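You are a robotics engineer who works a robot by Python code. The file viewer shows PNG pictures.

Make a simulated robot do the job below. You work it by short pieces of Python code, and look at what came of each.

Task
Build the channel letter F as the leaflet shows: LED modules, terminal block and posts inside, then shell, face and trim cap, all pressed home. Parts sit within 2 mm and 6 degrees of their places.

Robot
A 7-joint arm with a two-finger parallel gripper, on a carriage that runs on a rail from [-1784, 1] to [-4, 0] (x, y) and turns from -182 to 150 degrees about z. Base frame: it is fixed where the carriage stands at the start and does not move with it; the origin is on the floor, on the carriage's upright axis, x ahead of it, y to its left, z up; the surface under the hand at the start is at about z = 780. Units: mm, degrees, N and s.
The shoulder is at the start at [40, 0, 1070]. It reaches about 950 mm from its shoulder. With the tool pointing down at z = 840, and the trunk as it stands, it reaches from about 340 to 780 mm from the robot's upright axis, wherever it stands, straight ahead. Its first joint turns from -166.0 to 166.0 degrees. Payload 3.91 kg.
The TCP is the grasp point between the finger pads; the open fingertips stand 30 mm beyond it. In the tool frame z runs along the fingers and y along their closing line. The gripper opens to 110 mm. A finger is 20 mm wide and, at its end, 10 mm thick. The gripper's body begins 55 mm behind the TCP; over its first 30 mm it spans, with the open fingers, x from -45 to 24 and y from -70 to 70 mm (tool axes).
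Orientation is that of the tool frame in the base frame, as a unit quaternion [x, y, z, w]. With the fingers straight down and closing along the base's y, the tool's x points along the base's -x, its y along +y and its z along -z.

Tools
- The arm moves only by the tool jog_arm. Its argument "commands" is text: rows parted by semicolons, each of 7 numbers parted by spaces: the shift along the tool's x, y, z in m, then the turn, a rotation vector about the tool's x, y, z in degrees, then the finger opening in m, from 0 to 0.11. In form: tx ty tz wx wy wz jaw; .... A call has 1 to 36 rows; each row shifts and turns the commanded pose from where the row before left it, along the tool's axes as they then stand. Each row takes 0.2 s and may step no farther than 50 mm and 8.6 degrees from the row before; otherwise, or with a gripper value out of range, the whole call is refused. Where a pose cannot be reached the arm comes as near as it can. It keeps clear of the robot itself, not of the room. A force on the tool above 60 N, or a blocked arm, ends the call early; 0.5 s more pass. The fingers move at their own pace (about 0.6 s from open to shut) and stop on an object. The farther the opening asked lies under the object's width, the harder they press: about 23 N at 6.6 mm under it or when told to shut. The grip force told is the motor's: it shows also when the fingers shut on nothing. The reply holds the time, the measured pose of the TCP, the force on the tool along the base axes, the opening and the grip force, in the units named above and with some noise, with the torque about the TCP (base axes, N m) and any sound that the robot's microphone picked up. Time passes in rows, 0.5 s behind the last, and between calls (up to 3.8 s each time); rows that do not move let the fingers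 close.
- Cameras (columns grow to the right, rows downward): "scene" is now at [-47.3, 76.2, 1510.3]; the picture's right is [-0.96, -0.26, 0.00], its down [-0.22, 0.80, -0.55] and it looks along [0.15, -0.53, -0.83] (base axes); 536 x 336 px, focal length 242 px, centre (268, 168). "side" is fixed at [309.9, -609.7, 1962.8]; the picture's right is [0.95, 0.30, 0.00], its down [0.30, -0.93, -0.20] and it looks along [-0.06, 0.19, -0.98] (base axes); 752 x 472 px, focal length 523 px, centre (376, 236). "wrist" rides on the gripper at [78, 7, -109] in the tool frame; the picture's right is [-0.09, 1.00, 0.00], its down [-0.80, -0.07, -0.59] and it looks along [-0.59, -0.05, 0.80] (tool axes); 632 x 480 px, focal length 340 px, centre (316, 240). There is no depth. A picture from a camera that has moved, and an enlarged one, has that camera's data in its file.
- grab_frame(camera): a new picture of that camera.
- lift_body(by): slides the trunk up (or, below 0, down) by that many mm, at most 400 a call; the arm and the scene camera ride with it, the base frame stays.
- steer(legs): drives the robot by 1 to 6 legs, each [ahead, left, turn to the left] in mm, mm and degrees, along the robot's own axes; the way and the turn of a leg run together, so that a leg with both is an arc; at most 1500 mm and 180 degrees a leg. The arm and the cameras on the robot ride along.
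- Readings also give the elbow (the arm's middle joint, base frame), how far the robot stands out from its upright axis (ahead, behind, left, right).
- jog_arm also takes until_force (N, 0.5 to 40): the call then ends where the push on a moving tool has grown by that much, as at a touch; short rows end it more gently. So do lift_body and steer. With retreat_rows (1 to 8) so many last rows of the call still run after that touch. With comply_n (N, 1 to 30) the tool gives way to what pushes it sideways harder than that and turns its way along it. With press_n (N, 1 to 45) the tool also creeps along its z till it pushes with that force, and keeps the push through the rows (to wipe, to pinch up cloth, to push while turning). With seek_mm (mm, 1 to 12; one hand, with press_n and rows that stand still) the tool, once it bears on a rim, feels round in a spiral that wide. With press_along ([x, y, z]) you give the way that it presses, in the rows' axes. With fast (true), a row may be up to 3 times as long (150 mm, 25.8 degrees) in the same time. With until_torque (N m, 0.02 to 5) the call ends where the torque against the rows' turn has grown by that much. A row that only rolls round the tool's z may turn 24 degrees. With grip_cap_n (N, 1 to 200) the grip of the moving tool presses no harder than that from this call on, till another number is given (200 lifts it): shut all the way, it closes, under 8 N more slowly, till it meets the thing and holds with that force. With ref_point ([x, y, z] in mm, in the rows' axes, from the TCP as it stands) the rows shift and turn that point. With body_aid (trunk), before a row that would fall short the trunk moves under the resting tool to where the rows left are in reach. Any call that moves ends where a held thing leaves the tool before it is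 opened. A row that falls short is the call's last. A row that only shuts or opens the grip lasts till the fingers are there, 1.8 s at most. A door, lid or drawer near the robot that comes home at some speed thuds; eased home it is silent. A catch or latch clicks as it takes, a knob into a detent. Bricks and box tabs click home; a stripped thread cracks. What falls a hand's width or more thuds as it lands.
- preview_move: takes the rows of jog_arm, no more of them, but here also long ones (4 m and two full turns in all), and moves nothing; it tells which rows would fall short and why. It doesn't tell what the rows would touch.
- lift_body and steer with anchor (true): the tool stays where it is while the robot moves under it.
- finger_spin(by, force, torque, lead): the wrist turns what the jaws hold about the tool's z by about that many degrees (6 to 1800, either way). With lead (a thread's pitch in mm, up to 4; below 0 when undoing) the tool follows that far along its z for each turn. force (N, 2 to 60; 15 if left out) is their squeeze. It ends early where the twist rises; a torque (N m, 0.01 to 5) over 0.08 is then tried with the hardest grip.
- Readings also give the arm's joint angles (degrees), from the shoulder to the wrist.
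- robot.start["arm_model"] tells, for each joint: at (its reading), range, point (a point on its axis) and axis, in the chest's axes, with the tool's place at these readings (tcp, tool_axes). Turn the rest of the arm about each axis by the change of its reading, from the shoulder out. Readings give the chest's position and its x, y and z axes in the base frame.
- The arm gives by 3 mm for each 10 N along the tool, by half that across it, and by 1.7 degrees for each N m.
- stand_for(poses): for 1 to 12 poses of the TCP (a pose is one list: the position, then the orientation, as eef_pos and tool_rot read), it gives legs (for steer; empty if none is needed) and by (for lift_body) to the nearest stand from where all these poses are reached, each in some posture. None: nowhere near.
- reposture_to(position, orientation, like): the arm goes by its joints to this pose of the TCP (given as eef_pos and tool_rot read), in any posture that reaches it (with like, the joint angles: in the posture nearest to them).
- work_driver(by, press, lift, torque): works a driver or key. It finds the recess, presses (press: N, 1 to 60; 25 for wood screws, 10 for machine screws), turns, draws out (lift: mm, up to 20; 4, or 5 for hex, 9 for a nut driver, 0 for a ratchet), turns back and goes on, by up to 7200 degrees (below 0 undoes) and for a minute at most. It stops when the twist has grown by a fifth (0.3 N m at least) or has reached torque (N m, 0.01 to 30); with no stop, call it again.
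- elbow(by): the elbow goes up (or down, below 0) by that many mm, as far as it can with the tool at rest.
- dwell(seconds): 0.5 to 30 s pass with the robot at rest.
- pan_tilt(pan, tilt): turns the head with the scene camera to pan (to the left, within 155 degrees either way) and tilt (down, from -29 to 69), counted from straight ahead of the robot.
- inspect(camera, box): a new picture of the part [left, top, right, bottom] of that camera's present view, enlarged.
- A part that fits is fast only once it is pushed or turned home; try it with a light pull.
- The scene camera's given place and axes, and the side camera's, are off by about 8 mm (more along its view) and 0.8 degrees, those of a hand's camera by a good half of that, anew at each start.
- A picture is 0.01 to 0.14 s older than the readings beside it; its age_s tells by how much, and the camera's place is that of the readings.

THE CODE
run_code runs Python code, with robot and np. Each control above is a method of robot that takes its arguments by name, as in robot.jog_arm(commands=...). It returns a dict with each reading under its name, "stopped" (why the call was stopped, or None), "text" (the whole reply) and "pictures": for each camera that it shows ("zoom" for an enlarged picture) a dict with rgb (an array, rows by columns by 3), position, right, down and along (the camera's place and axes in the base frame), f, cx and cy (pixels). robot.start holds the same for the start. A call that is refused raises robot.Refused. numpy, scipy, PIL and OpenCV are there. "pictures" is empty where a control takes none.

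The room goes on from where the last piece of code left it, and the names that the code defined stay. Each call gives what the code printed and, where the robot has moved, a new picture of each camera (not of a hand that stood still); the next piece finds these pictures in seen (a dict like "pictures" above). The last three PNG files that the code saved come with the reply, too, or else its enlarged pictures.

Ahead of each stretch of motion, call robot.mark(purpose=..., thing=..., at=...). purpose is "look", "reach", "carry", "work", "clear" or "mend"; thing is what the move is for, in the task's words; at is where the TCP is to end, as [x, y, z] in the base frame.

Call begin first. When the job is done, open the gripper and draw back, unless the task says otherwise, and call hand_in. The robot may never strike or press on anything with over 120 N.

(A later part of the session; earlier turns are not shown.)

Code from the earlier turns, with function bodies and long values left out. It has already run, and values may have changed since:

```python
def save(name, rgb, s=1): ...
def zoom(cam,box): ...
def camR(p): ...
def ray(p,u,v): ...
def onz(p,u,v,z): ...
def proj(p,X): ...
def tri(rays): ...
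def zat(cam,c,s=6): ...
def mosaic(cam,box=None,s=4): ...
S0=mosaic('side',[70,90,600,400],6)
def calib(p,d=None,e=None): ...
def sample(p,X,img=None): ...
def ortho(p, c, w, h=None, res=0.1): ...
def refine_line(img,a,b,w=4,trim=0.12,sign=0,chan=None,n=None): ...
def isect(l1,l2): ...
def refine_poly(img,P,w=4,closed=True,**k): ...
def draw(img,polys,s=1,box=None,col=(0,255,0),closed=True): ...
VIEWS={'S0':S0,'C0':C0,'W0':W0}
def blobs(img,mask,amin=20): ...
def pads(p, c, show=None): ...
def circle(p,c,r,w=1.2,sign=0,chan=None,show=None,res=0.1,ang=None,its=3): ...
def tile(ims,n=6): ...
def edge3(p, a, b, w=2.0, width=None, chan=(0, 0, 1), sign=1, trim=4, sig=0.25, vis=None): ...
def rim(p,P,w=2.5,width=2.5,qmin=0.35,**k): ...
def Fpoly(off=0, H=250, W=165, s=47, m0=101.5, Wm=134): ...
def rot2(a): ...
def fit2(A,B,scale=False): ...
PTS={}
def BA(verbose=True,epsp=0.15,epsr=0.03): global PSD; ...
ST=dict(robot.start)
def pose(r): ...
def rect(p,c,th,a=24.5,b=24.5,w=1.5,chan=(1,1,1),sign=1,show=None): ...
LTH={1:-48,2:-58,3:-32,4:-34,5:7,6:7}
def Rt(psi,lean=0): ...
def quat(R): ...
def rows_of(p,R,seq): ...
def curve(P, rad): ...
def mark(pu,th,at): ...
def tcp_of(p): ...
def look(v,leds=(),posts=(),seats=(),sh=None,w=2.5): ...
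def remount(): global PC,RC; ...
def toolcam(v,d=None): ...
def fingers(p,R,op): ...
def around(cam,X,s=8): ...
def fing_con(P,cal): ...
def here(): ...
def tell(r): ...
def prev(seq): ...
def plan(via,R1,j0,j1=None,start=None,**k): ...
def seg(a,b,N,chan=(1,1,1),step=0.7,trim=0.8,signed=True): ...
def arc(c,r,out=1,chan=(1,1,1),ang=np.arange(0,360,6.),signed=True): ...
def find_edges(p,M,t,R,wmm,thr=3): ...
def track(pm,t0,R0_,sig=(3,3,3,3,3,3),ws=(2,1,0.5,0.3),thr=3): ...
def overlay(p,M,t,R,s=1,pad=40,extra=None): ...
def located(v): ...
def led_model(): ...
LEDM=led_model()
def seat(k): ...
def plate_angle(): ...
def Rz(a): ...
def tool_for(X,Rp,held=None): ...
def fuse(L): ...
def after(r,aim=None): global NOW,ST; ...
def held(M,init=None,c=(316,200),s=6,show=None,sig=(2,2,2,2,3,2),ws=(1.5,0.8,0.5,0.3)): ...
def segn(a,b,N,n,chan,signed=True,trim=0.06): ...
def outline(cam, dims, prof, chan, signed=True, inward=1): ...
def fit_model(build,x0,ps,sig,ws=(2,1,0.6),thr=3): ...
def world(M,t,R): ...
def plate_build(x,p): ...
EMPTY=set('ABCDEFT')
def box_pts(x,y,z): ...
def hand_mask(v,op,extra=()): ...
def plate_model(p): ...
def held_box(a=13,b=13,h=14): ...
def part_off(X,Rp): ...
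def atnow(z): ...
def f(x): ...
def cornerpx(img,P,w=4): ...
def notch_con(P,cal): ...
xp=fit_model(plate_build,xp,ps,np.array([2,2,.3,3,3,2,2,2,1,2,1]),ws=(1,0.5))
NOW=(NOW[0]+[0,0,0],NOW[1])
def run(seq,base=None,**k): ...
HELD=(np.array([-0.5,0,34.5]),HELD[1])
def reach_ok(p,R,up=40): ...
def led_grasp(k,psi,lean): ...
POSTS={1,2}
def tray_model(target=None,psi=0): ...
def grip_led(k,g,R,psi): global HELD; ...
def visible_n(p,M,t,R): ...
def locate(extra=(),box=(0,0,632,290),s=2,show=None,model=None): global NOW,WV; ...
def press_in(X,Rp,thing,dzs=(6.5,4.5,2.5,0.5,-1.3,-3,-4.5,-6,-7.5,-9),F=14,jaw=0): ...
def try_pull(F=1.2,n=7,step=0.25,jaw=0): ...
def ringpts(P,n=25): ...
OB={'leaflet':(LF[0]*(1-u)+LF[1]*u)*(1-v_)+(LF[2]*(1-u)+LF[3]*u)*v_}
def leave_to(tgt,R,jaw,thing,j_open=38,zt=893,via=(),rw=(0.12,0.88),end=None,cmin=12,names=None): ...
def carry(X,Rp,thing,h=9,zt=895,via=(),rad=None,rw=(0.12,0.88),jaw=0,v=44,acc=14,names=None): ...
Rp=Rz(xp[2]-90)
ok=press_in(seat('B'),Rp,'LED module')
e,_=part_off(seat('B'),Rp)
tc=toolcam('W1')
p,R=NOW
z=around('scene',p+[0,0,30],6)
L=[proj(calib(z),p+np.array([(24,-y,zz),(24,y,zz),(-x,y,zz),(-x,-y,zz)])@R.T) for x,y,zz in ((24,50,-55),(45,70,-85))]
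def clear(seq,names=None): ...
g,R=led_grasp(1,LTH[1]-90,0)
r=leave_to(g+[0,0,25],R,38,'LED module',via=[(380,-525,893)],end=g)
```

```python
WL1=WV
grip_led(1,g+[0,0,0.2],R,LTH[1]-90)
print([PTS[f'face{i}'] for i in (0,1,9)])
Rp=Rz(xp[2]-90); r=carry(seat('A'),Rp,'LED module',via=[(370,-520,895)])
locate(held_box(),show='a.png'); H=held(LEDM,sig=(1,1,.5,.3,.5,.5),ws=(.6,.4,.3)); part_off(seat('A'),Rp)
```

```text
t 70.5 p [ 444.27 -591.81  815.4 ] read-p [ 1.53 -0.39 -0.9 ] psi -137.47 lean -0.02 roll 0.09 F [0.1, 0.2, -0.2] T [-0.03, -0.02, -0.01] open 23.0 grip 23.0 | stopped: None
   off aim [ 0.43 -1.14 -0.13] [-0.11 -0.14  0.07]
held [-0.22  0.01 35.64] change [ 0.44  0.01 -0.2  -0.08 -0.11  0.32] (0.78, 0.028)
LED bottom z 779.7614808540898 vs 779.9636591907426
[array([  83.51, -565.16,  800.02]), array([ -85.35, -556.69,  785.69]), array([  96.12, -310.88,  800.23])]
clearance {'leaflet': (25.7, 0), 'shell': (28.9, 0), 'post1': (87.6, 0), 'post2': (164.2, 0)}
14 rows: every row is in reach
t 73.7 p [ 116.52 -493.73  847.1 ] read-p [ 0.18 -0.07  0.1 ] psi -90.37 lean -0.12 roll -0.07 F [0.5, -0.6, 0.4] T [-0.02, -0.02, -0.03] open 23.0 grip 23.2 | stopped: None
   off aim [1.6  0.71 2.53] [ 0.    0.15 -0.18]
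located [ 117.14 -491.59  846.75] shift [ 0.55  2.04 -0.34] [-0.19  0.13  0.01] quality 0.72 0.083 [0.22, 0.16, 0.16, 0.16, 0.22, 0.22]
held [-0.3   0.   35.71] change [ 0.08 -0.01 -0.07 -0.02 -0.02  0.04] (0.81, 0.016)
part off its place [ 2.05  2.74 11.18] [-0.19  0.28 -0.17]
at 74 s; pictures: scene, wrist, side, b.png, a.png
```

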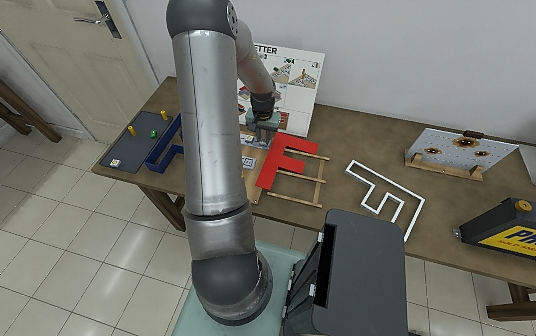

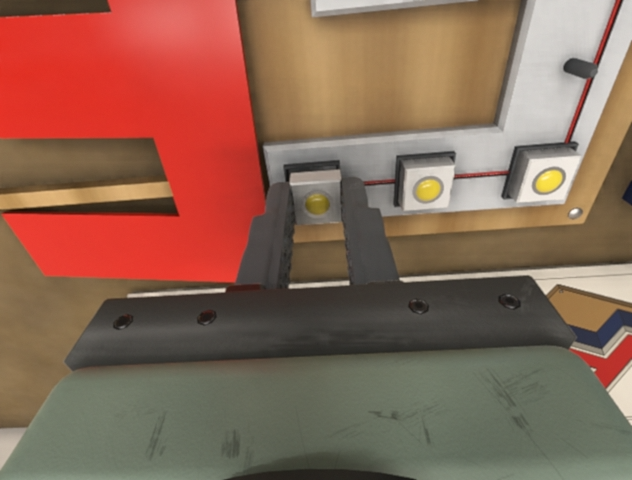

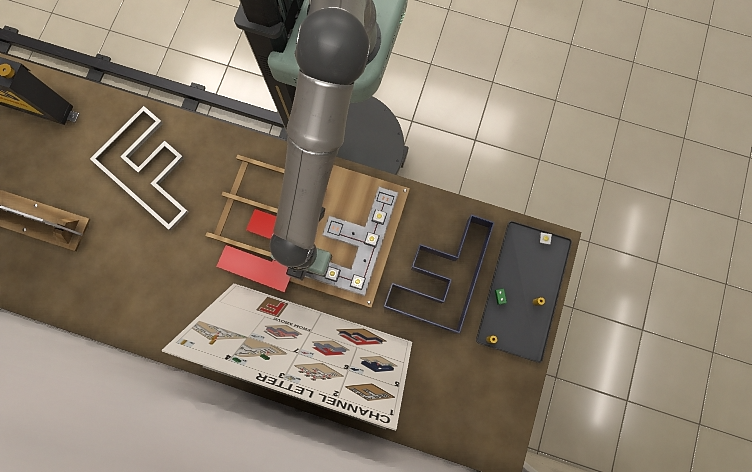

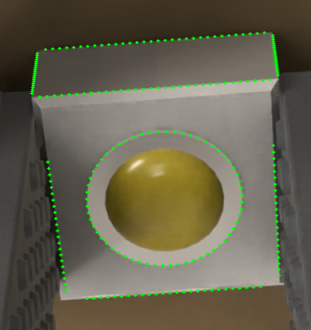

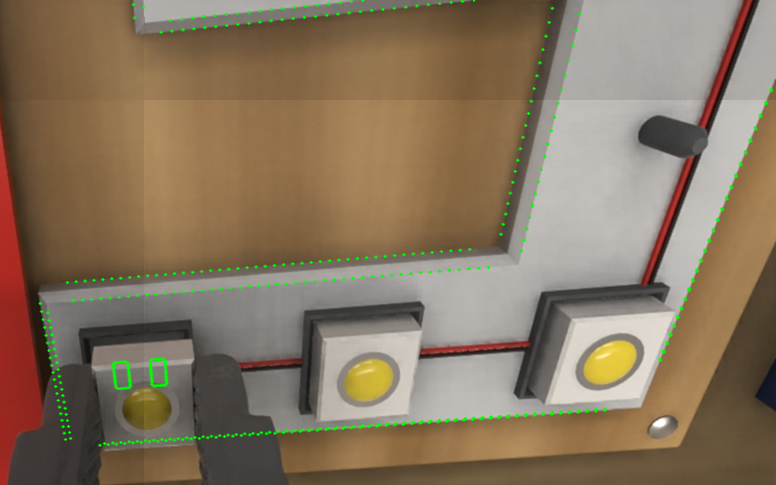

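```python
WFA=WV
_pm=plate_model
def plate_model(p):
    return np.concatenate([_pm(p)]+[arc(seat(k)+[0,0,12.4],7.82,1,(1.5,1.5,0),ang=np.arange(0,360,10.)) for k in 'ABCDEF' if k not in EMPTY])
ok=press_in(seat('A'),Rp,'LED module',dzs=(7.5,4.8,2.5,0.5,-1.3,-3,-4.5,-6,-7.5,-9)); locate(held_box()); e,_=part_off(seat('A'),Rp)
assert ok and abs(e[2])<0.8
h=try_pull(); print('holds',h); assert h; EMPTY.discard('A')
g,R=led_grasp(6,LTH[6]-90,0)
r=leave_to(g+[0,0,25],R,38,'LED module',end=g)
q=locate(model=tray_model(6,LTH[6]-90),show='a.png'); print(NOW[0]-g, r['joint angles'],r['trunk travel left (down, up)'])
```

```text
t 75.9 p [ 114.2  -496.49  836.  ] read-p [0.6  0.59 0.2 ] psi -90.36 lean -0.10 roll 0.30 F [0.8, 0.8, 1.0] T [-0.05, 0.08, 0.01] open 23.0 grip 23.1 | stopped: stopped in row 8: the force on the tool changed by as much as was asked; the commanded pose now lies on the row's line, as far along as the tool got
   > heard: snap
   > stopped in row 8: the force on the tool changed by as much as was asked; the commanded pose now lies on the row's line, as far along as the tool got
   off aim [-0.71 -2.05  9.43] [-0.01 -0.22 -0.17]
located [ 114.9  -494.35  835.85] shift [ 0.7   2.11 -0.15] [-0.05 -0.01  0.01] quality 0.79 0.094 [0.23, 0.11, 0.07, 0.11, 0.11, 0.23]
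part off its place [0.12 0.06 0.28] [-0.06 -0.23 -0.16]
t 76.8 p [ 114.19 -496.48  836.  ] read-p [0.61 0.58 0.2 ] psi -90.36 lean -0.11 roll 0.30 F [1.0, 0.4, -0.3] T [-0.06, 0.04, 0.0] open 23.0 grip 23.0 | stopped: stopped in row 2: the force on the tool changed by as much as was asked; the commanded pose now lies on the row's line, as far along as the tool got
   > stopped in row 2: the force on the tool changed by as much as was asked; the commanded pose now lies on the row's line, as far along as the tool got
   off aim [-0.7  -2.13 -1.86] [ 0.05  0.01 -0.01]
holds True
clearance {'leaflet': (77.9, 0), 'shell': (32.8, 9), 'post1': (182.7, 10), 'post2': (119.8, 13)}
18 rows: every row is in reach
t 81.0 p [ 606.51 -269.67  843.64] read-p [-0.01  0.67 -1.04] psi -82.68 lean -0.10 roll -0.13 F [0.2, 0.3, -0.6] T [0.02, -0.02, 0.01] open 38.0 grip 0.1 | stopped: None
   off aim [-0.27  1.06 -1.04] [0.16 0.28 0.28]
located [ 606.6  -269.03  843.38] shift [ 0.06  0.63 -0.26] [-0.02  0.05  0.1 ] quality 0.84 0.036 [0.64, 0.64, 0.64, 0.21, 0.64, 0.64]
[-0.04  1.17 24.22] [15.2, 56.2, -17.0, 76.2, 18.4, 50.7, 45.7] [-515.0, 75.0]
at 81 s; pictures: scene, wrist, side, a.png
```

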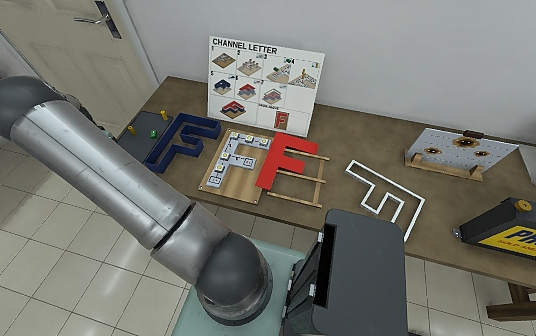

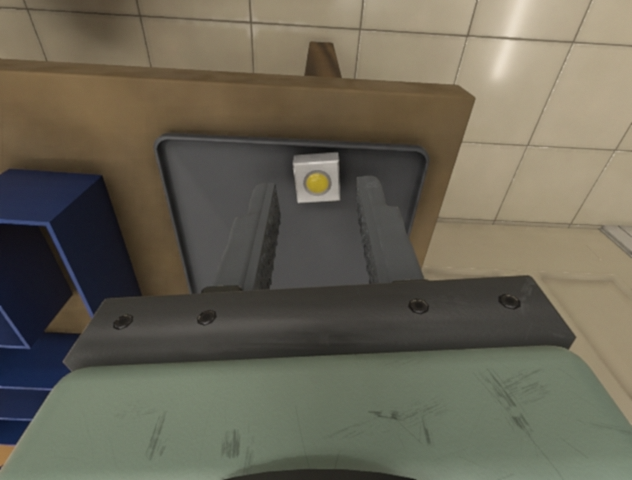

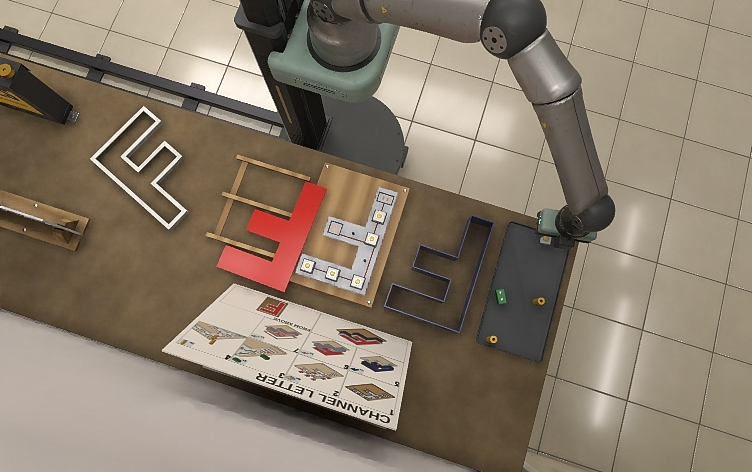

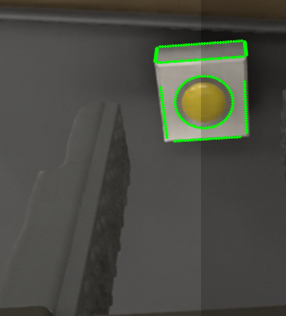

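```python
C2=mosaic('scene',[120,95,340,215],6); VIEWS['C2']=C2
grip_led(6,g+[0,-0.8,0.2],R,LTH[6]-90)
Rp=Rz(xp[2]-90); r=carry(seat('D'),Rp,'LED module')
locate(held_box(),show='a.png'); H=held(LEDM,sig=(1,1,.5,.3,.5,.5),ws=(.6,.4,.3)); part_off(seat('D'),Rp); WFD=WV
```

```text
t 82.5 p [ 606.76 -270.63  820.1 ] read-p [0.64 1.03 0.3 ] psi -82.93 lean -0.15 roll 0.13 F [-0.2, 0.2, -0.6] T [0.01, 0.03, -0.01] open 22.8 grip 22.7 | stopped: None
   off aim [0.23 0.72 1.48] [ 0.32 -0.22 -0.21]
held [-0.2   0.01 36.09] change [ 0.56  0.01  0.15 -0.1  -0.1   0.43] (0.94, 0.035)
LED bottom z 784.0114493973183 vs 783.8620448455353
clearance {'leaflet': (179.9, 15), 'shell': (35.0, 5), 'post1': (203.0, 0), 'post2': (111.6, 0)}
16 rows: every row is in reach
t 86.2 p [ 144.32 -393.66  844.58] read-p [-0.52  0.16 -0.48] psi -90.18 lean -0.06 roll 0.02 F [0.0, -0.4, -0.2] T [0.02, 0.0, 0.0] open 22.8 grip 23.2 | stopped: None
   off aim [-1.62 -0.03 -0.89] [-0.09  0.16  0.24]
located [ 144.48 -392.43  845.07] shift [0.2  1.29 0.49] [ 0.11 -0.07  0.26] quality 0.70 0.079 [0.23, 0.23, 0.07, 0.16, 0.09, 0.23]
held [-0.27  0.01 36.12] change [ 0.07 -0.   -0.02 -0.04 -0.23 -0.01] (0.81, 0.024)
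part off its place [-0.66  1.26  9.05] [0.06 0.02 0.38]
at 86 s; pictures: scene, wrist, side, b.png, a.png
```

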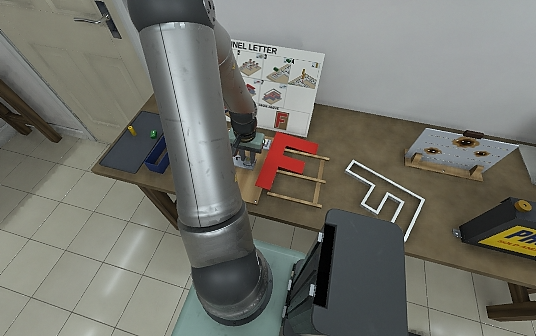

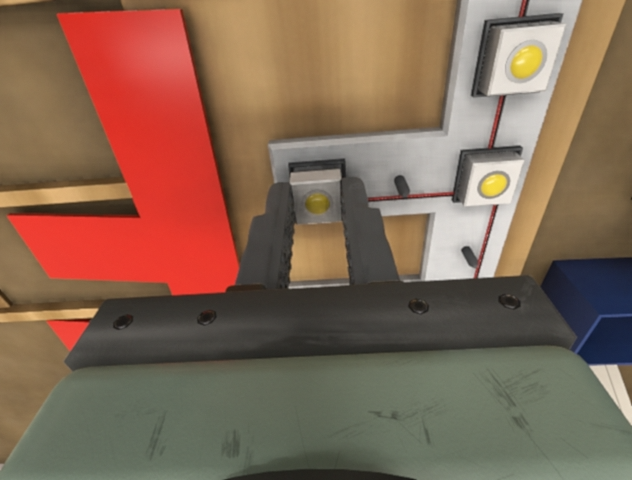

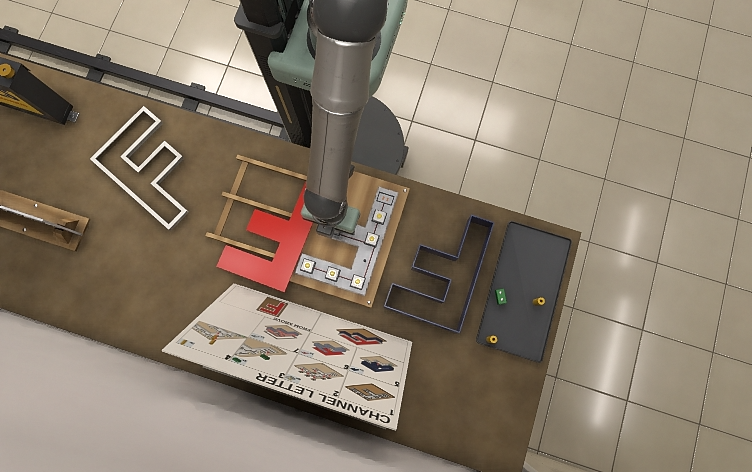

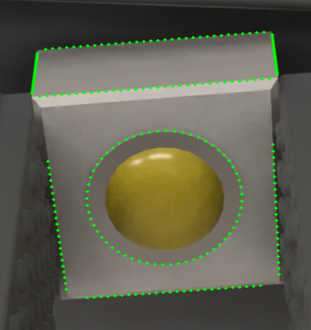

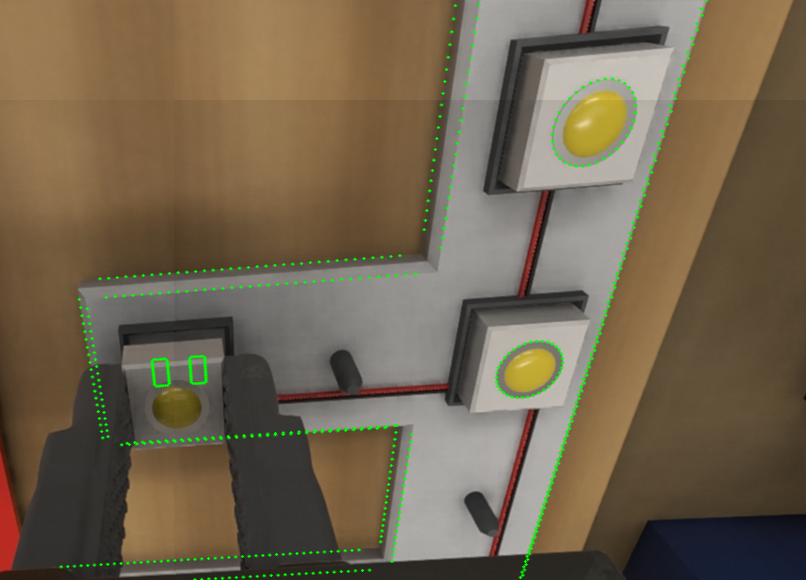

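```python
ok=press_in(seat('D'),Rp,'LED module'); locate(held_box()); e,_=part_off(seat('D'),Rp)
assert ok and abs(e[2])<0.8
h=try_pull(); print('holds',h); assert h; EMPTY.discard('D')
c,TTH,d,q=rect(calib(S0),PTS['tb'],-63.3,32,18,2,chan=(-1,2,-1)); print(c,TTH,d)
TB0=np.r_[PTS['tb'][:2],783.9]; G=(-1.5,2.5,-1)
def tb_model(h=15.0):
    return np.r_[seg((-16,-9,.8),(-16,9,.8),(0,0,1),G,step=.5),seg((16,-9,h),(16,9,h),(-1,0,0),G,step=.5),seg((-16,-9,h),(16,-9,h),(0,1,0),G),seg((-16,9,h),(16,9,h),(0,-1,0),G),
      seg((-16,-9,.8),(-16,-9,h),(0,1,0),G,step=.5),seg((-16,9,.8),(-16,9,h),(0,-1,0),G,step=.5),seg((-16,-9,h),(-16,9,h),(0,0,1),step=.5)]
TBM=tb_model(15.2)
g=TB0+[0,0,36.5]; R=Rt(TTH)
r=leave_to(g+[0,0,27],R,32,'terminal block',j_open=36,end=g)
q=locate(model=lambda p:np.r_[world(TBM,TB0,Rz(TTH)),tray_model()(p)],show='a.png'); print(NOW[0]-g)
save('b.png',zat('wrist',(316,180),5)['rgb'],1.3)
```

```text
t 88.3 p [ 145.09 -394.77  836.67] read-p [0.21 0.27 0.43] psi -90.63 lean -0.25 roll 0.12 F [-1.1, 2.4, 0.4] T [0.1, -0.06, -0.01] open 22.8 grip 22.8 | stopped: stopped in row 8: the force on the tool changed by as much as was asked; the commanded pose now lies on the row's line, as far along as the tool got
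   > heard: snap
   > stopped in row 8: the force on the tool changed by as much as was asked; the commanded pose now lies on the row's line, as far along as the tool got
   off aim [-0.04 -1.12  9.64] [ 0.15 -0.03 -0.34]
located [ 145.18 -393.82  836.38] shift [ 0.12  0.99 -0.29] [ 0.07 -0.04  0.14] quality 0.73 0.097 [0.23, 0.23, 0.16, 0.16, 0.23, 0.23]
part off its place [ 0.1  -0.04  0.35] [ 0.22 -0.07 -0.2 ]
t 89.9 p [ 145.07 -394.72  836.69] read-p [0.23 0.22 0.41] psi -90.63 lean -0.12 roll 0.12 F [-1.2, 0.2, -0.2] T [0.07, -0.08, -0.01] open 22.8 grip 22.7 | stopped: stopped in row 5: the force on the tool changed by as much as was asked; the commanded pose now lies on the row's line, as far along as the tool got
   > stopped in row 5: the force on the tool changed by as much as was asked; the commanded pose now lies on the row's line, as far along as the tool got
   off aim [-0.11 -0.9  -1.69] [-0.2   0.05 -0.14]
holds True
[ 543.85 -428.02  798.81] -63.21 [32.25 18.1  32.04 18.06]
clearance {'leaflet': (165.1, 10), 'shell': (31.7, 11), 'post1': (69.3, 14), 'post2': (40.1, 14)}
15 rows: every row is in reach
t 93.6 p [ 544.43 -428.67  844.85] read-p [0.37 0.07 0.15] psi -63.41 lean -0.00 roll -0.06 F [0.1, -0.3, 0.5] T [0.04, 0.03, 0.05] open 33.0 grip 0.0 | stopped: None
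   off aim [ 0.61 -0.67 -2.55] [-0.02  0.05 -0.2 ]
located [ 544.44 -428.65  846.31] shift [-0.04  0.    1.46] [-0.02  0.09  0.13] quality 0.95 0.042 [0.84, 0.84, 0.31, 0.84, 0.82, 0.84]
[ 0.63 -0.65 25.91]
at 94 s; pictures: scene, wrist, side, a.png, b.png
```

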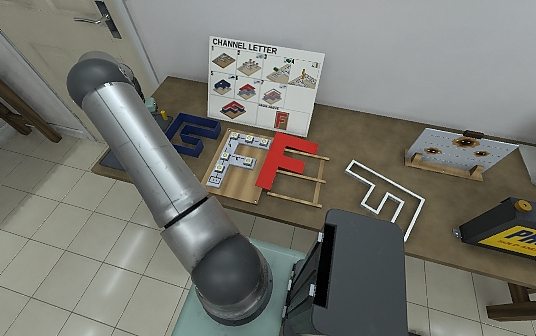

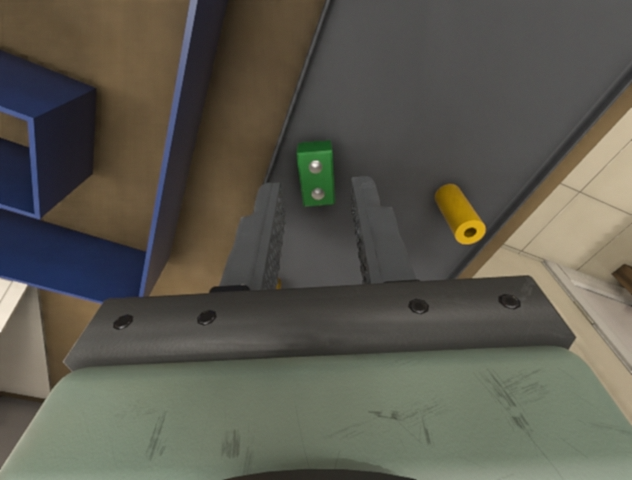

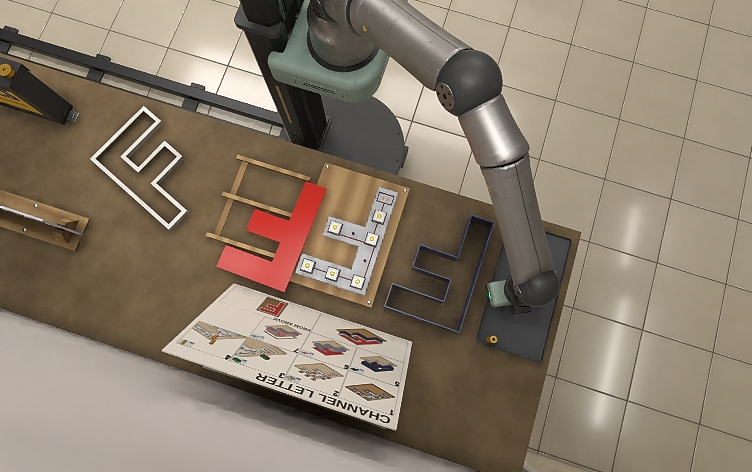

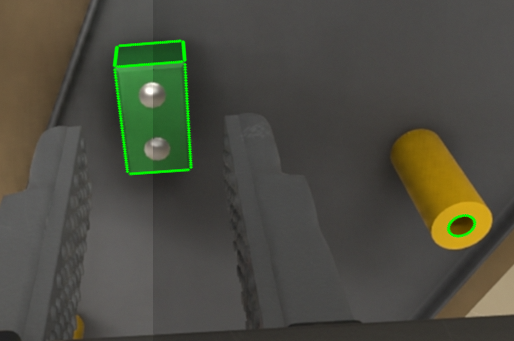

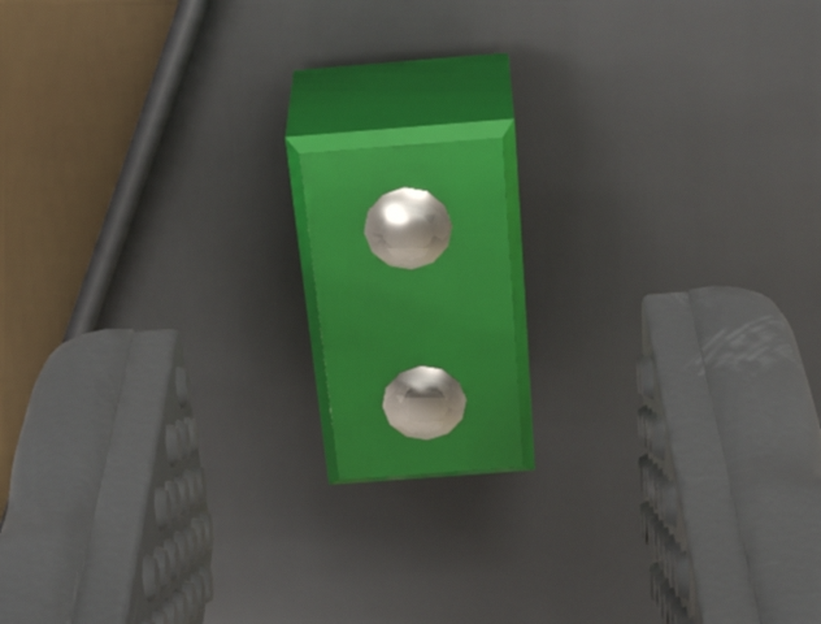

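```python
WTB=WV
g=TB0+[0,0,38]
seq=plan([g],R,32,v=14,acc=7)+[(g,R,0)]; r=run(seq)
t=NOW[1].T@(TB0-NOW[0]); t[1]=0; HELD=(t,R.T@Rz(TTH-0.3)); sh=[]
HELD=held(TBM,sig=(2,1,1,.3,.3,.5),s=5,show=sh); print('bottom z',(NOW[0]+NOW[1]@HELD[0])[2]); save('b.png',sh[0])
assert 15<r['opening']<19
Rp=Rz(xp[2]); r=carry(seat('T'),Rp,'terminal block')
locate(held_box(17,10,18),show='a.png'); H=held(TBM,s=5,sig=(1,1,.5,.3,.5,.5),ws=(.6,.4,.3)); part_off(seat('T'),Rp)
```

```text
t 95.1 p [ 543.78 -428.36  822.17] read-p [-0.48  0.26 -0.07] psi -63.09 lean -0.00 roll -0.01 F [-0.3, 0.2, 0.1] T [-0.01, -0.02, -0.02] open 17.3 grip 23.4 | stopped: None
   off aim [-0.07 -0.73  0.54] [0.   0.02 0.24]
held [-0.73 -0.01 39.2 ] change [ 1.04 -0.01 -0.93  0.01 -0.13 -0.07] (0.79, 0.042)
bottom z 782.9716371556832
clearance {'leaflet': (168.6, 0), 'shell': (34.9, 3), 'post1': (68.2, 0), 'post2': (44.4, 0)}
14 rows: every row is in reach
t 98.3 p [ 232.   -292.51  847.85] read-p [ 0.1   0.61 -0.65] psi 0.22 lean -0.17 roll 0.03 F [0.3, 0.1, 0.4] T [-0.01, -0.02, -0.02] open 17.3 grip 23.2 | stopped: None
   off aim [ 0.5   1.31 -0.56] [0.08 0.07 0.04]
located [ 232.19 -291.4   847.29] shift [ 0.24  1.21 -0.57] [ 0.19 -0.09  0.  ] quality 0.80 0.081 [0.33, 0.33, 0.19, 0.19, 0.33, 0.33]
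held [-0.87  0.01 39.52] change [ 0.13  0.03 -0.33 -0.01  0.02  0.06] (0.76, 0.044)
part off its place [0.48 1.92 8.16] [ 0.23 -0.05  0.02]
at 98 s; pictures: scene, wrist, side, b.png, a.png
```

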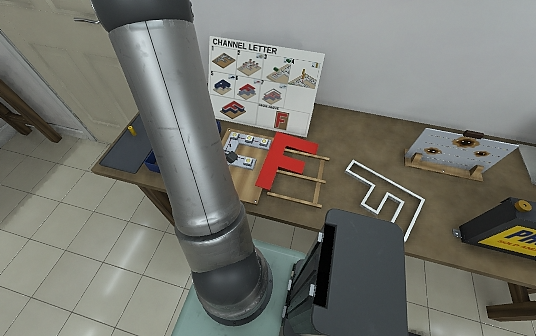

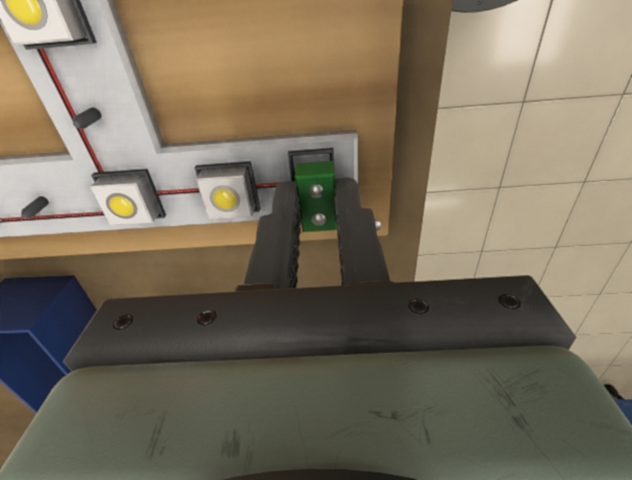

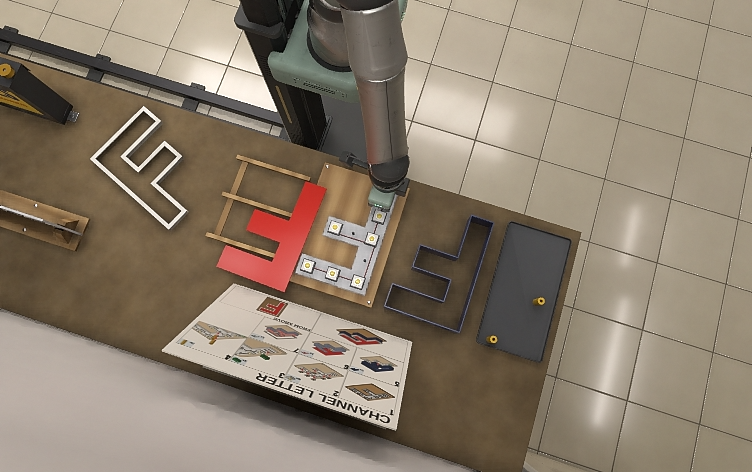

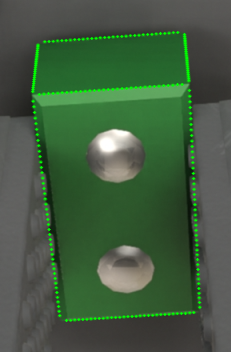

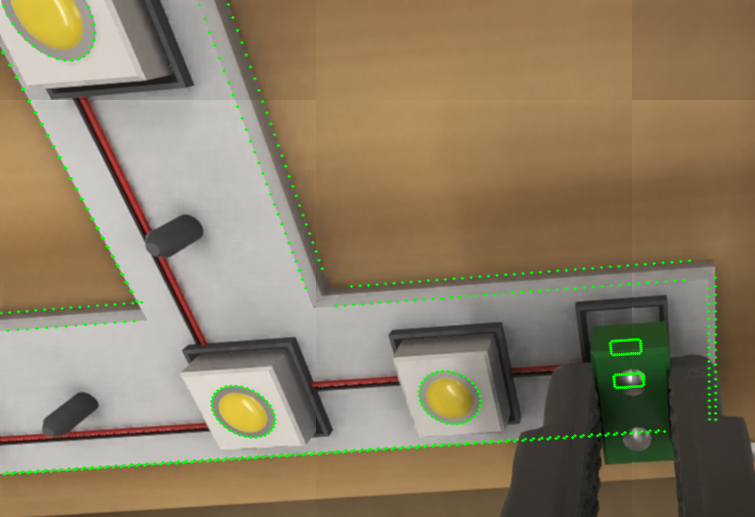

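```python
HELD=held(TBM,(np.array([-0.3,0,38.3]),HELD[1]),s=5,sig=(1,1,.01,.1,.1,.5),ws=(.8,.4,.3)); part_off(seat('T'),Rp)
ok=press_in(seat('T'),Rp,'terminal block'); locate(held_box(17,10,18)); e,_=part_off(seat('T'),Rp)
save('a.png',zat('wrist',(316,190))['rgb'],0.7)
assert ok and abs(e[2])<0.8
h=try_pull(); print('holds',h); EMPTY.discard('T')
for k in (1,2):
    print(circle(calib(S0),PTS[f'post{k}'],7.5,1,sign=-1), PTS[f'post{k}'],PTS[f'pin{k}'])
print(circle(calib(WTB),PTS['post2'],7.5,.6,sign=-1))
for zz in (783.9,784.7): print(circle(calib(WTB),np.r_[PTS['post2'][:2],zz],7.5,.8,sign=-1,chan=(1,1,-2),ang=np.arange(80,225,3.)))
```

```text
held [-0.32  0.11 38.3 ] change [ 0.02  0.11 -0.    0.   -0.04  0.27] (0.61, 0.037)
part off its place [0.07 2.03 9.06] [ 0.23 -0.1   0.29]
t 100.4 p [ 231.29 -294.68  838.55] read-p [ 0.01 -0.32 -0.05] psi 0.31 lean -0.10 roll -0.10 F [0.0, 2.3, -0.5] T [0.11, 0.03, -0.01] open 17.3 grip 22.5 | stopped: stopped in row 8: the force on the tool changed by as much as was asked; the commanded pose now lies on the row's line, as far along as the tool got
   > heard: snap
   > stopped in row 8: the force on the tool changed by as much as was asked; the commanded pose now lies on the row's line, as far along as the tool got
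   off aim [-0.89 -1.41  9.32] [-0.08 -0.08  0.38]
located [ 231.82 -293.28  838.94] shift [0.59 1.42 0.39] [ 0.03 -0.1  -0.07] quality 0.85 0.072 [0.34, 0.34, 0.1, 0.2, 0.14, 0.34]
part off its place [-0.24 -0.04  0.71] [-0.06 -0.18  0.31]
t 101.7 p [ 231.31 -294.53  839.01] read-p [-0.01 -0.37 -0.51] psi 0.27 lean -0.00 roll -0.21 F [0.3, -0.1, -0.1] T [0.03, -0.02, 0.04] open 17.3 grip 22.9 | stopped: stopped in row 4: the force on the tool changed by as much as was asked; the commanded pose now lies on the row's line, as far along as the tool got
   > stopped in row 4: the force on the tool changed by as much as was asked; the commanded pose now lies on the row's line, as far along as the tool got
   off aim [-0.51 -1.25 -1.94] [-0.13  0.01  0.03]
holds True
(array([ 546.9 , -524.86,  822.3 ]), np.float64(7.522320265121184), 0.9888888888888889) [ 546.87 -524.89  822.3 ] [ 188.12 -393.99  816.21]
(array([ 623.72, -415.  ,  822.3 ]), np.float64(7.518329600836007), 1.0) [ 623.74 -415.    822.3 ] [ 232.04 -444.91  816.2 ]
(array([ 623.79, -415.04,  822.3 ]), np.float64(7.577315658783303), 0.9777777777777777)
(array([ 623.59, -414.84,  783.9 ]), np.float64(7.385603339137767), 1.0)
(array([ 623.08, -414.55,  784.7 ]), np.float64(7.327923504931358), 1.0)
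at 102 s; pictures: scene, wrist, side, a.png
```

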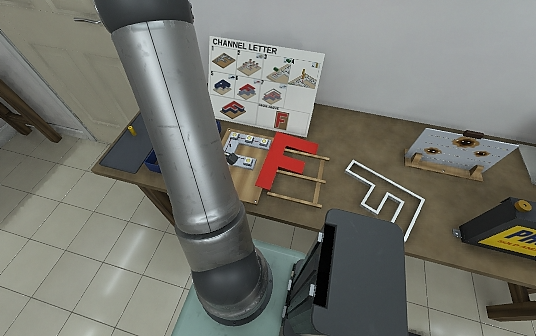

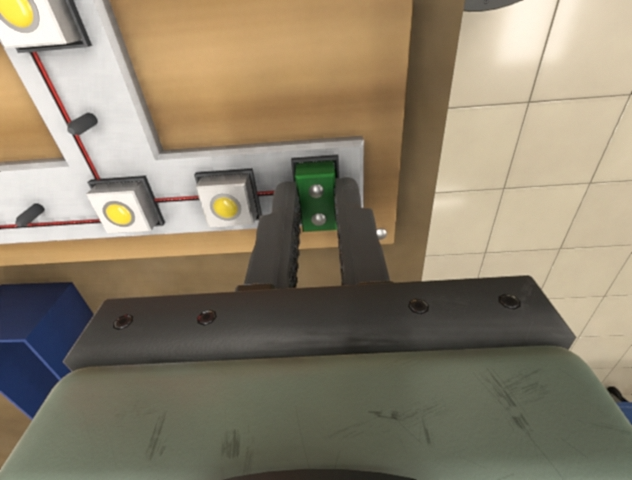

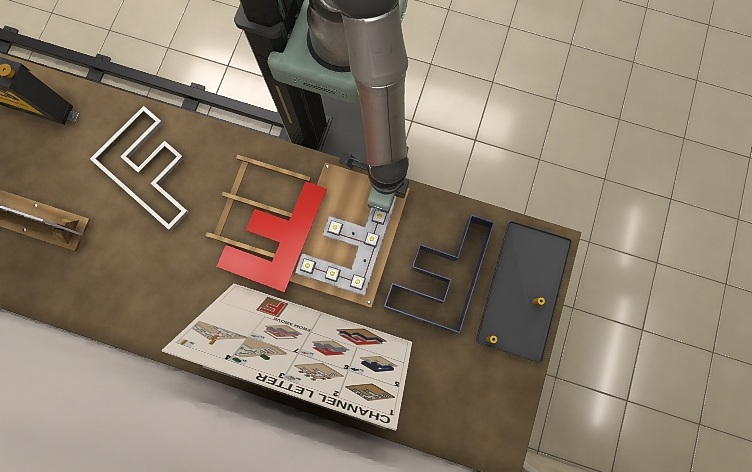

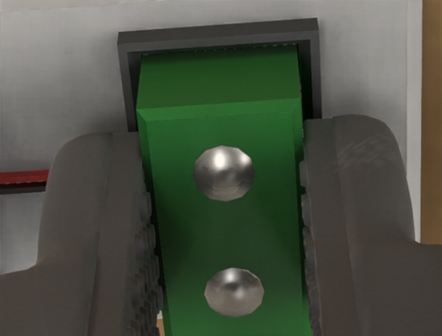

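```python
Y=(1,1,-2); PH=38.4
def post_model(bottom=True):
    M=[arc((0,0,PH),3.25,1,ang=np.arange(0,360,10.)),arc((0,0,PH),7.5,-1,ang=np.r_[-60:61:5.,120:241:5.],signed=False)]
    if bottom: M.append(arc((0,0,0.3),7.5,-1,Y,ang=np.arange(105,256,4.)))
    return np.concatenate(M)
PM=post_model()
def post_base(k): return PTS[f'post{k}']-[0,0,PH]
def shell_rim_model():
    P=np.array([PTS[f'shell{i}'] for i in range(10)]); out=[]
    for i in range(10):
        a,b=P[i],P[(i+1)%10]; t=(b-a)/np.linalg.norm(b-a); n=np.array([-t[1],t[0],0])
        for sg in (-1,1): out.append(seg(a+sg*1.25*n,b+sg*1.25*n,-sg*n,(0,0,3),step=4,trim=4))
    return np.concatenate(out)
R=Rt(0); g=post_base(2)+[0,0,49]
r=leave_to(g+[0,0,30],R,34,'post',j_open=30,end=g,names=['leaflet','shell','post1'],zt=898)
q=locate(model=lambda p:np.r_[world(PM,post_base(2),np.eye(3)),world(post_model(False),post_base(1),np.eye(3))],show='a.png'); print(NOW[0]-g)
```

```text
clearance {'leaflet': (217.2, 8), 'shell': (37.8, 7), 'post1': (95.8, 14)}
15 rows: every row is in reach
t 105.4 p [ 623.77 -415.56  862.66] read-p [ 0.33 -0.54  0.04] psi -0.18 lean -0.06 roll -0.12 F [0.7, -0.8, -0.1] T [-0.02, 0.0, 0.0] open 33.2 grip 0.1 | stopped: None
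   off aim [ 0.06 -1.12 -0.48] [-0.25  0.12 -0.36]
located [ 623.22 -416.16  862.15] shift [-0.48 -0.65 -0.51] [-0.08 -0.11 -0.12] quality 0.99 0.034 [0.99, 0.99, 0.99, 0.99, 0.99, 0.74]
[-0.52 -1.16 29.25]
at 105 s; pictures: scene, wrist, side, a.png
```

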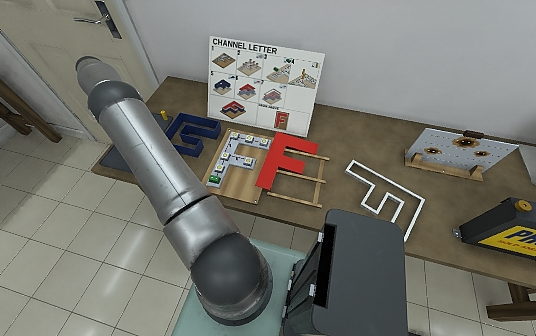

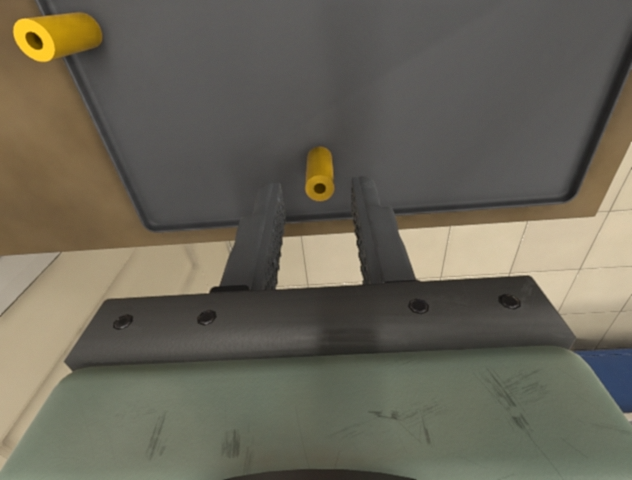

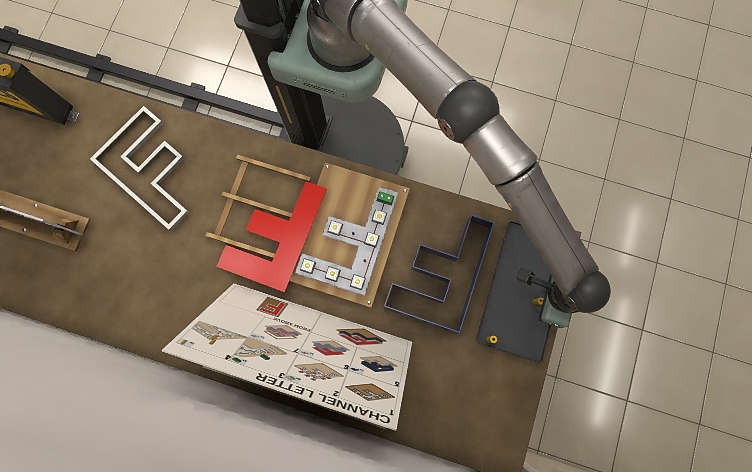

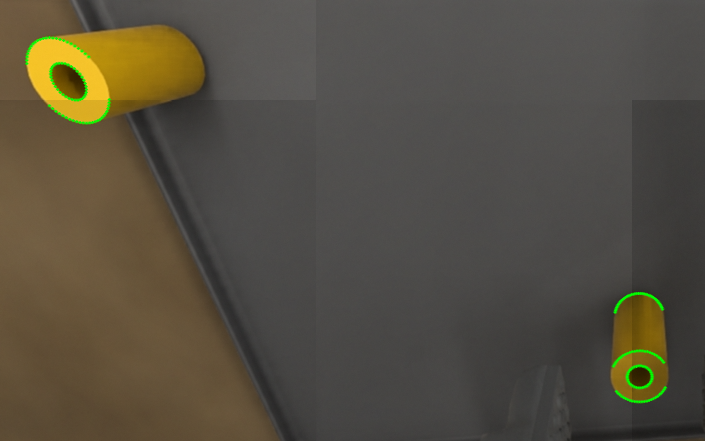

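```python
def pin_base(k): return np.r_[PTS[f'pin{k}'][:2],seat('E')[2]]
def grip_post(k,g,R):
    global HELD
    seq=plan([g],R,34,v=14,acc=7)+[(g,R,0)]; r=run(seq); POSTS.discard(k); OB.pop(f'post{k}')
    t=NOW[1].T@(post_base(k)-NOW[0]); t[1]=0; HELD=(t,NOW[1].T@Rz(np.degrees(np.arctan2(-NOW[1][0,1],NOW[1][1,1])))); sh=[]
    HELD=held(PM,sig=(2,1,.5,1,1,.01),s=5,show=sh); print('bottom z',(NOW[0]+NOW[1]@HELD[0])[2]); save('b.png',sh[0],1.5)
    assert 12<r['opening']<16
grip_post(2,g,R)
Rp=Rz(0); r=carry(pin_base(1),Rp,'post',h=22,zt=910,rad=[(33,60),(40,28)])
locate(held_box(8,8,39),show='a.png'); H=held(PM,s=5,sig=(1,1,.3,.5,1,.01),ws=(.8,.4,.3)); part_off(pin_base(1),Rp)
```

```text
t 107.1 p [ 624.59 -415.34  832.88] read-p [ 1.21 -0.26  0.42] psi 0.06 lean -0.07 roll 0.08 F [0.4, -0.3, 0.2] T [0.0, 0.01, -0.02] open 14.0 grip 22.8 | stopped: None
   off aim [ 1.7  -0.68 -0.03] [0.16 0.14 0.11]
held [ 0.99 -0.03 48.77] change [-0.2  -0.03  0.22 -0.03  0.28  0.  ] (1.0, 0.022)
bottom z 784.116178264869
clearance {'leaflet': (172.6, 14), 'shell': (49.9, 5), 'post1': (95.6, 0)}
15 rows: every row is in reach
t 110.5 p [ 189.2  -393.74  871.42] read-p [-0.6  -0.06  0.28] psi 0.07 lean -0.00 roll 0.13 F [-1.0, -0.9, -0.6] T [0.0, 0.0, 0.0] open 14.0 grip 23.4 | stopped: None
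   off aim [0.54 0.64 1.45] [0.04 0.42 0.13]
located [ 189.21 -392.91  871.48] shift [-0.12  0.89  0.05] [0.1  0.23 0.05] quality 0.75 0.072 [0.62, 0.63, 0.3, 0.3, 0.63, 0.63]
held [ 0.96 -0.03 48.8 ] change [ 0.02  0.   -0.04 -0.01 -0.03  0.  ] (0.98, 0.026)
part off its place [-0.09  1.25 22.79] [0.12 0.44 0.12]
at 110 s; pictures: scene, wrist, side, b.png, a.png
```

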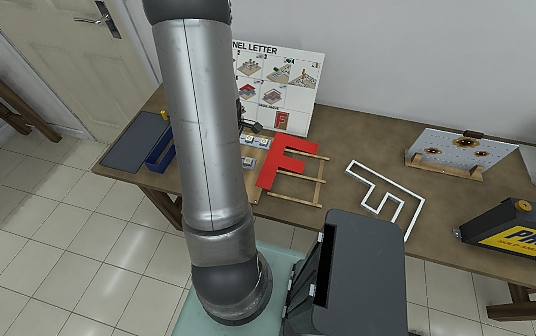

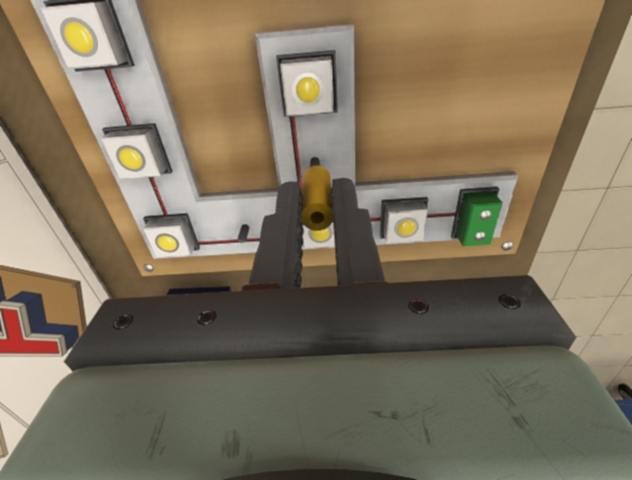

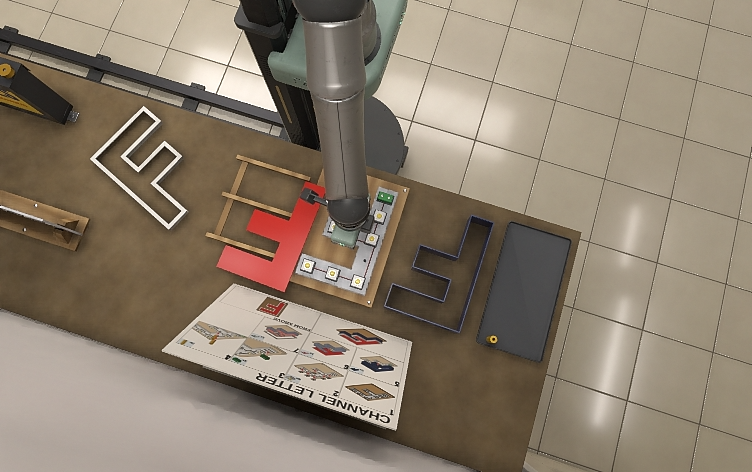

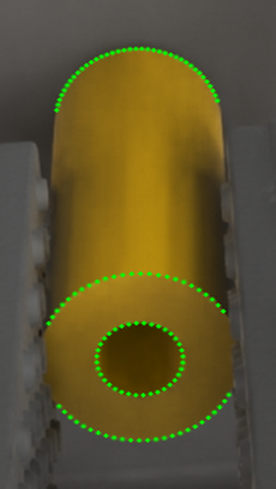

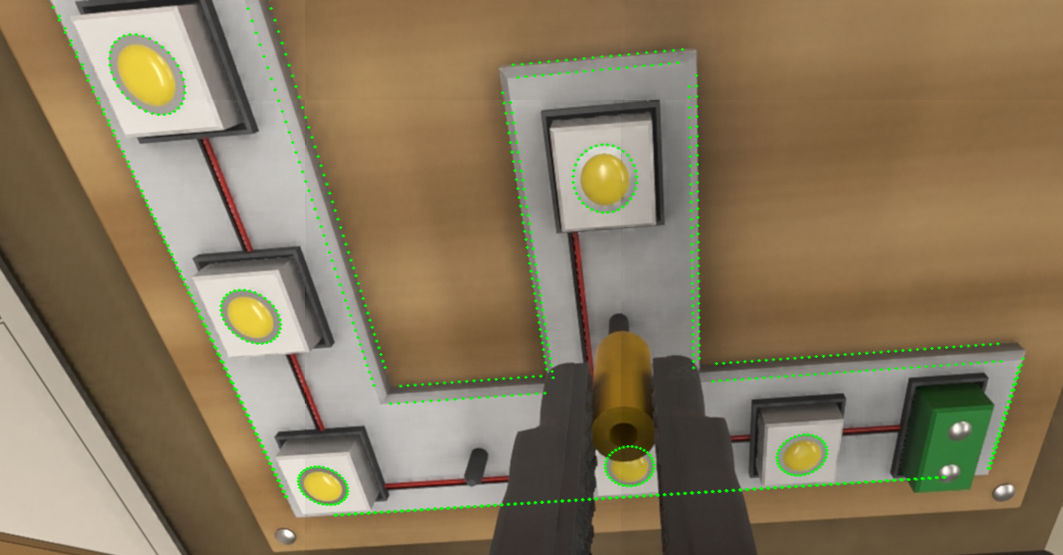

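```python
PDZ=(20,17.5,15,12,8.5,5,2,0,-1.7,-3.2,-4.7,-6.2,-7.7,-9)
ok=press_in(pin_base(1),Rp,'post',dzs=PDZ); locate(held_box(8,8,39)); e,_=part_off(pin_base(1),Rp)
H=held(PM,s=5,sig=(1,1,.3,.5,1,.01),ws=(.8,.4,.3))
save('a.png',zat('wrist',(316,190),5)['rgb'],0.7)
if ok and abs(e[2])<0.8:
    h=try_pull(); print('holds',h)
```

```text
t 113.6 p [ 189.66 -395.07  848.85] read-p [-0.56  0.27 -0.25] psi -0.32 lean 0.54 roll -0.07 F [0.3, 0.3, 1.1] T [-0.01, 0.04, 0.02] open 14.0 grip 23.1 | stopped: stopped in row 13: the force on the tool changed by as much as was asked; the commanded pose now lies on the row's line, as far along as the tool got
   > stopped in row 13: the force on the tool changed by as much as was asked; the commanded pose now lies on the row's line, as far along as the tool got
   off aim [ 0.73 -1.01  9.15] [-0.18 -0.33 -0.32]
located [ 188.95 -394.28  848.57] shift [-0.71  0.85 -0.29] [ 0.1   0.   -0.02] quality 0.80 0.077 [0.66, 0.66, 0.23, 0.18, 0.66, 0.34]
part off its place [ 0.3  -0.28 -0.14] [-0.08 -0.33 -0.34]
held [ 0.92  0.04 48.75] change [ 0.06  0.07  0.02  0.12 -0.1   0.  ] (0.94, 0.022)
at 114 s; pictures: scene, wrist, side, a.png
```

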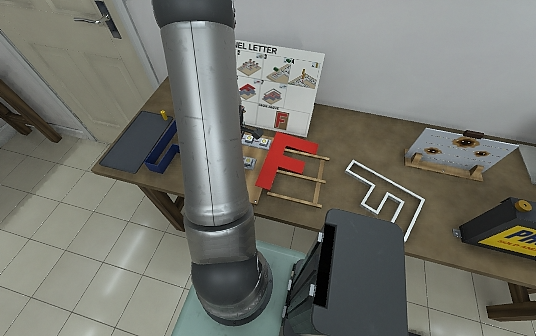

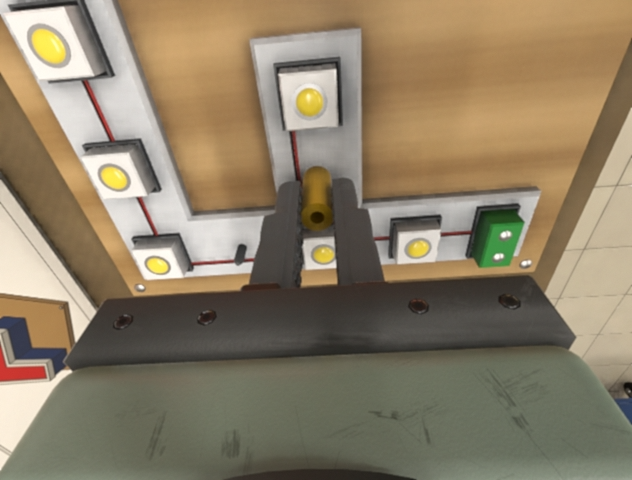

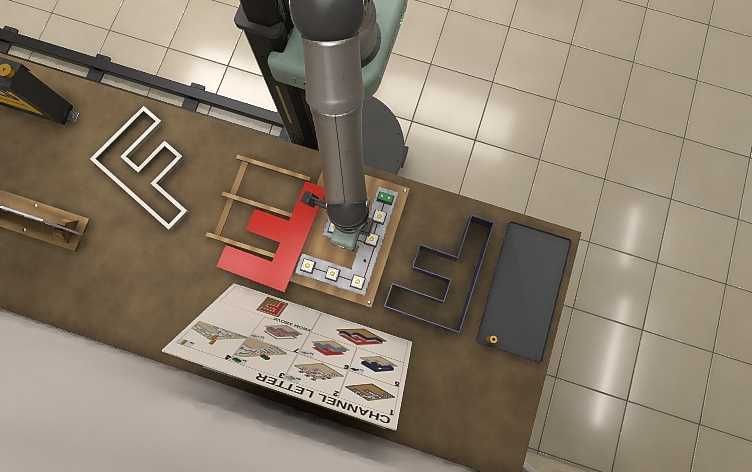

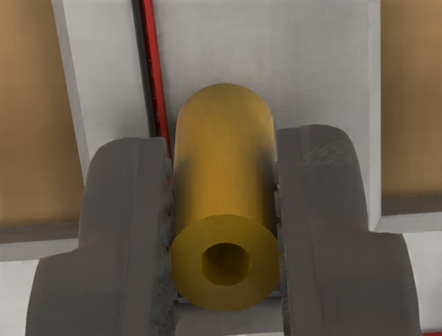

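```python
h=try_pull(F=2.0); print('holds',h); locate(held_box(8,8,39)); e,_=part_off(pin_base(1),Rp); save('a.png',zat('wrist',(316,190),5)['rgb'],0.7)
```

```text
t 115.3 p [ 188.11 -395.12  848.7 ] read-p [ 0.49 -0.38 -0.3 ] psi -0.28 lean 0.54 roll -0.04 F [-0.1, -0.1, 0.2] T [0.0, 0.03, -0.02] open 14.0 grip 23.3 | stopped: None
   off aim [-0.84 -0.84 -1.87] [-0.07 -0.    0.06]
holds False
located [ 189.   -394.26  849.58] shift [0.88 0.89 0.88] [ 0.05  0.01 -0.05] quality 0.79 0.078 [0.66, 0.66, 0.2, 0.66, 0.36, 0.66]
part off its place [ 0.35 -0.29  0.88] [-0.1  -0.33 -0.33]
at 115 s; pictures: scene, wrist, side, a.png
```

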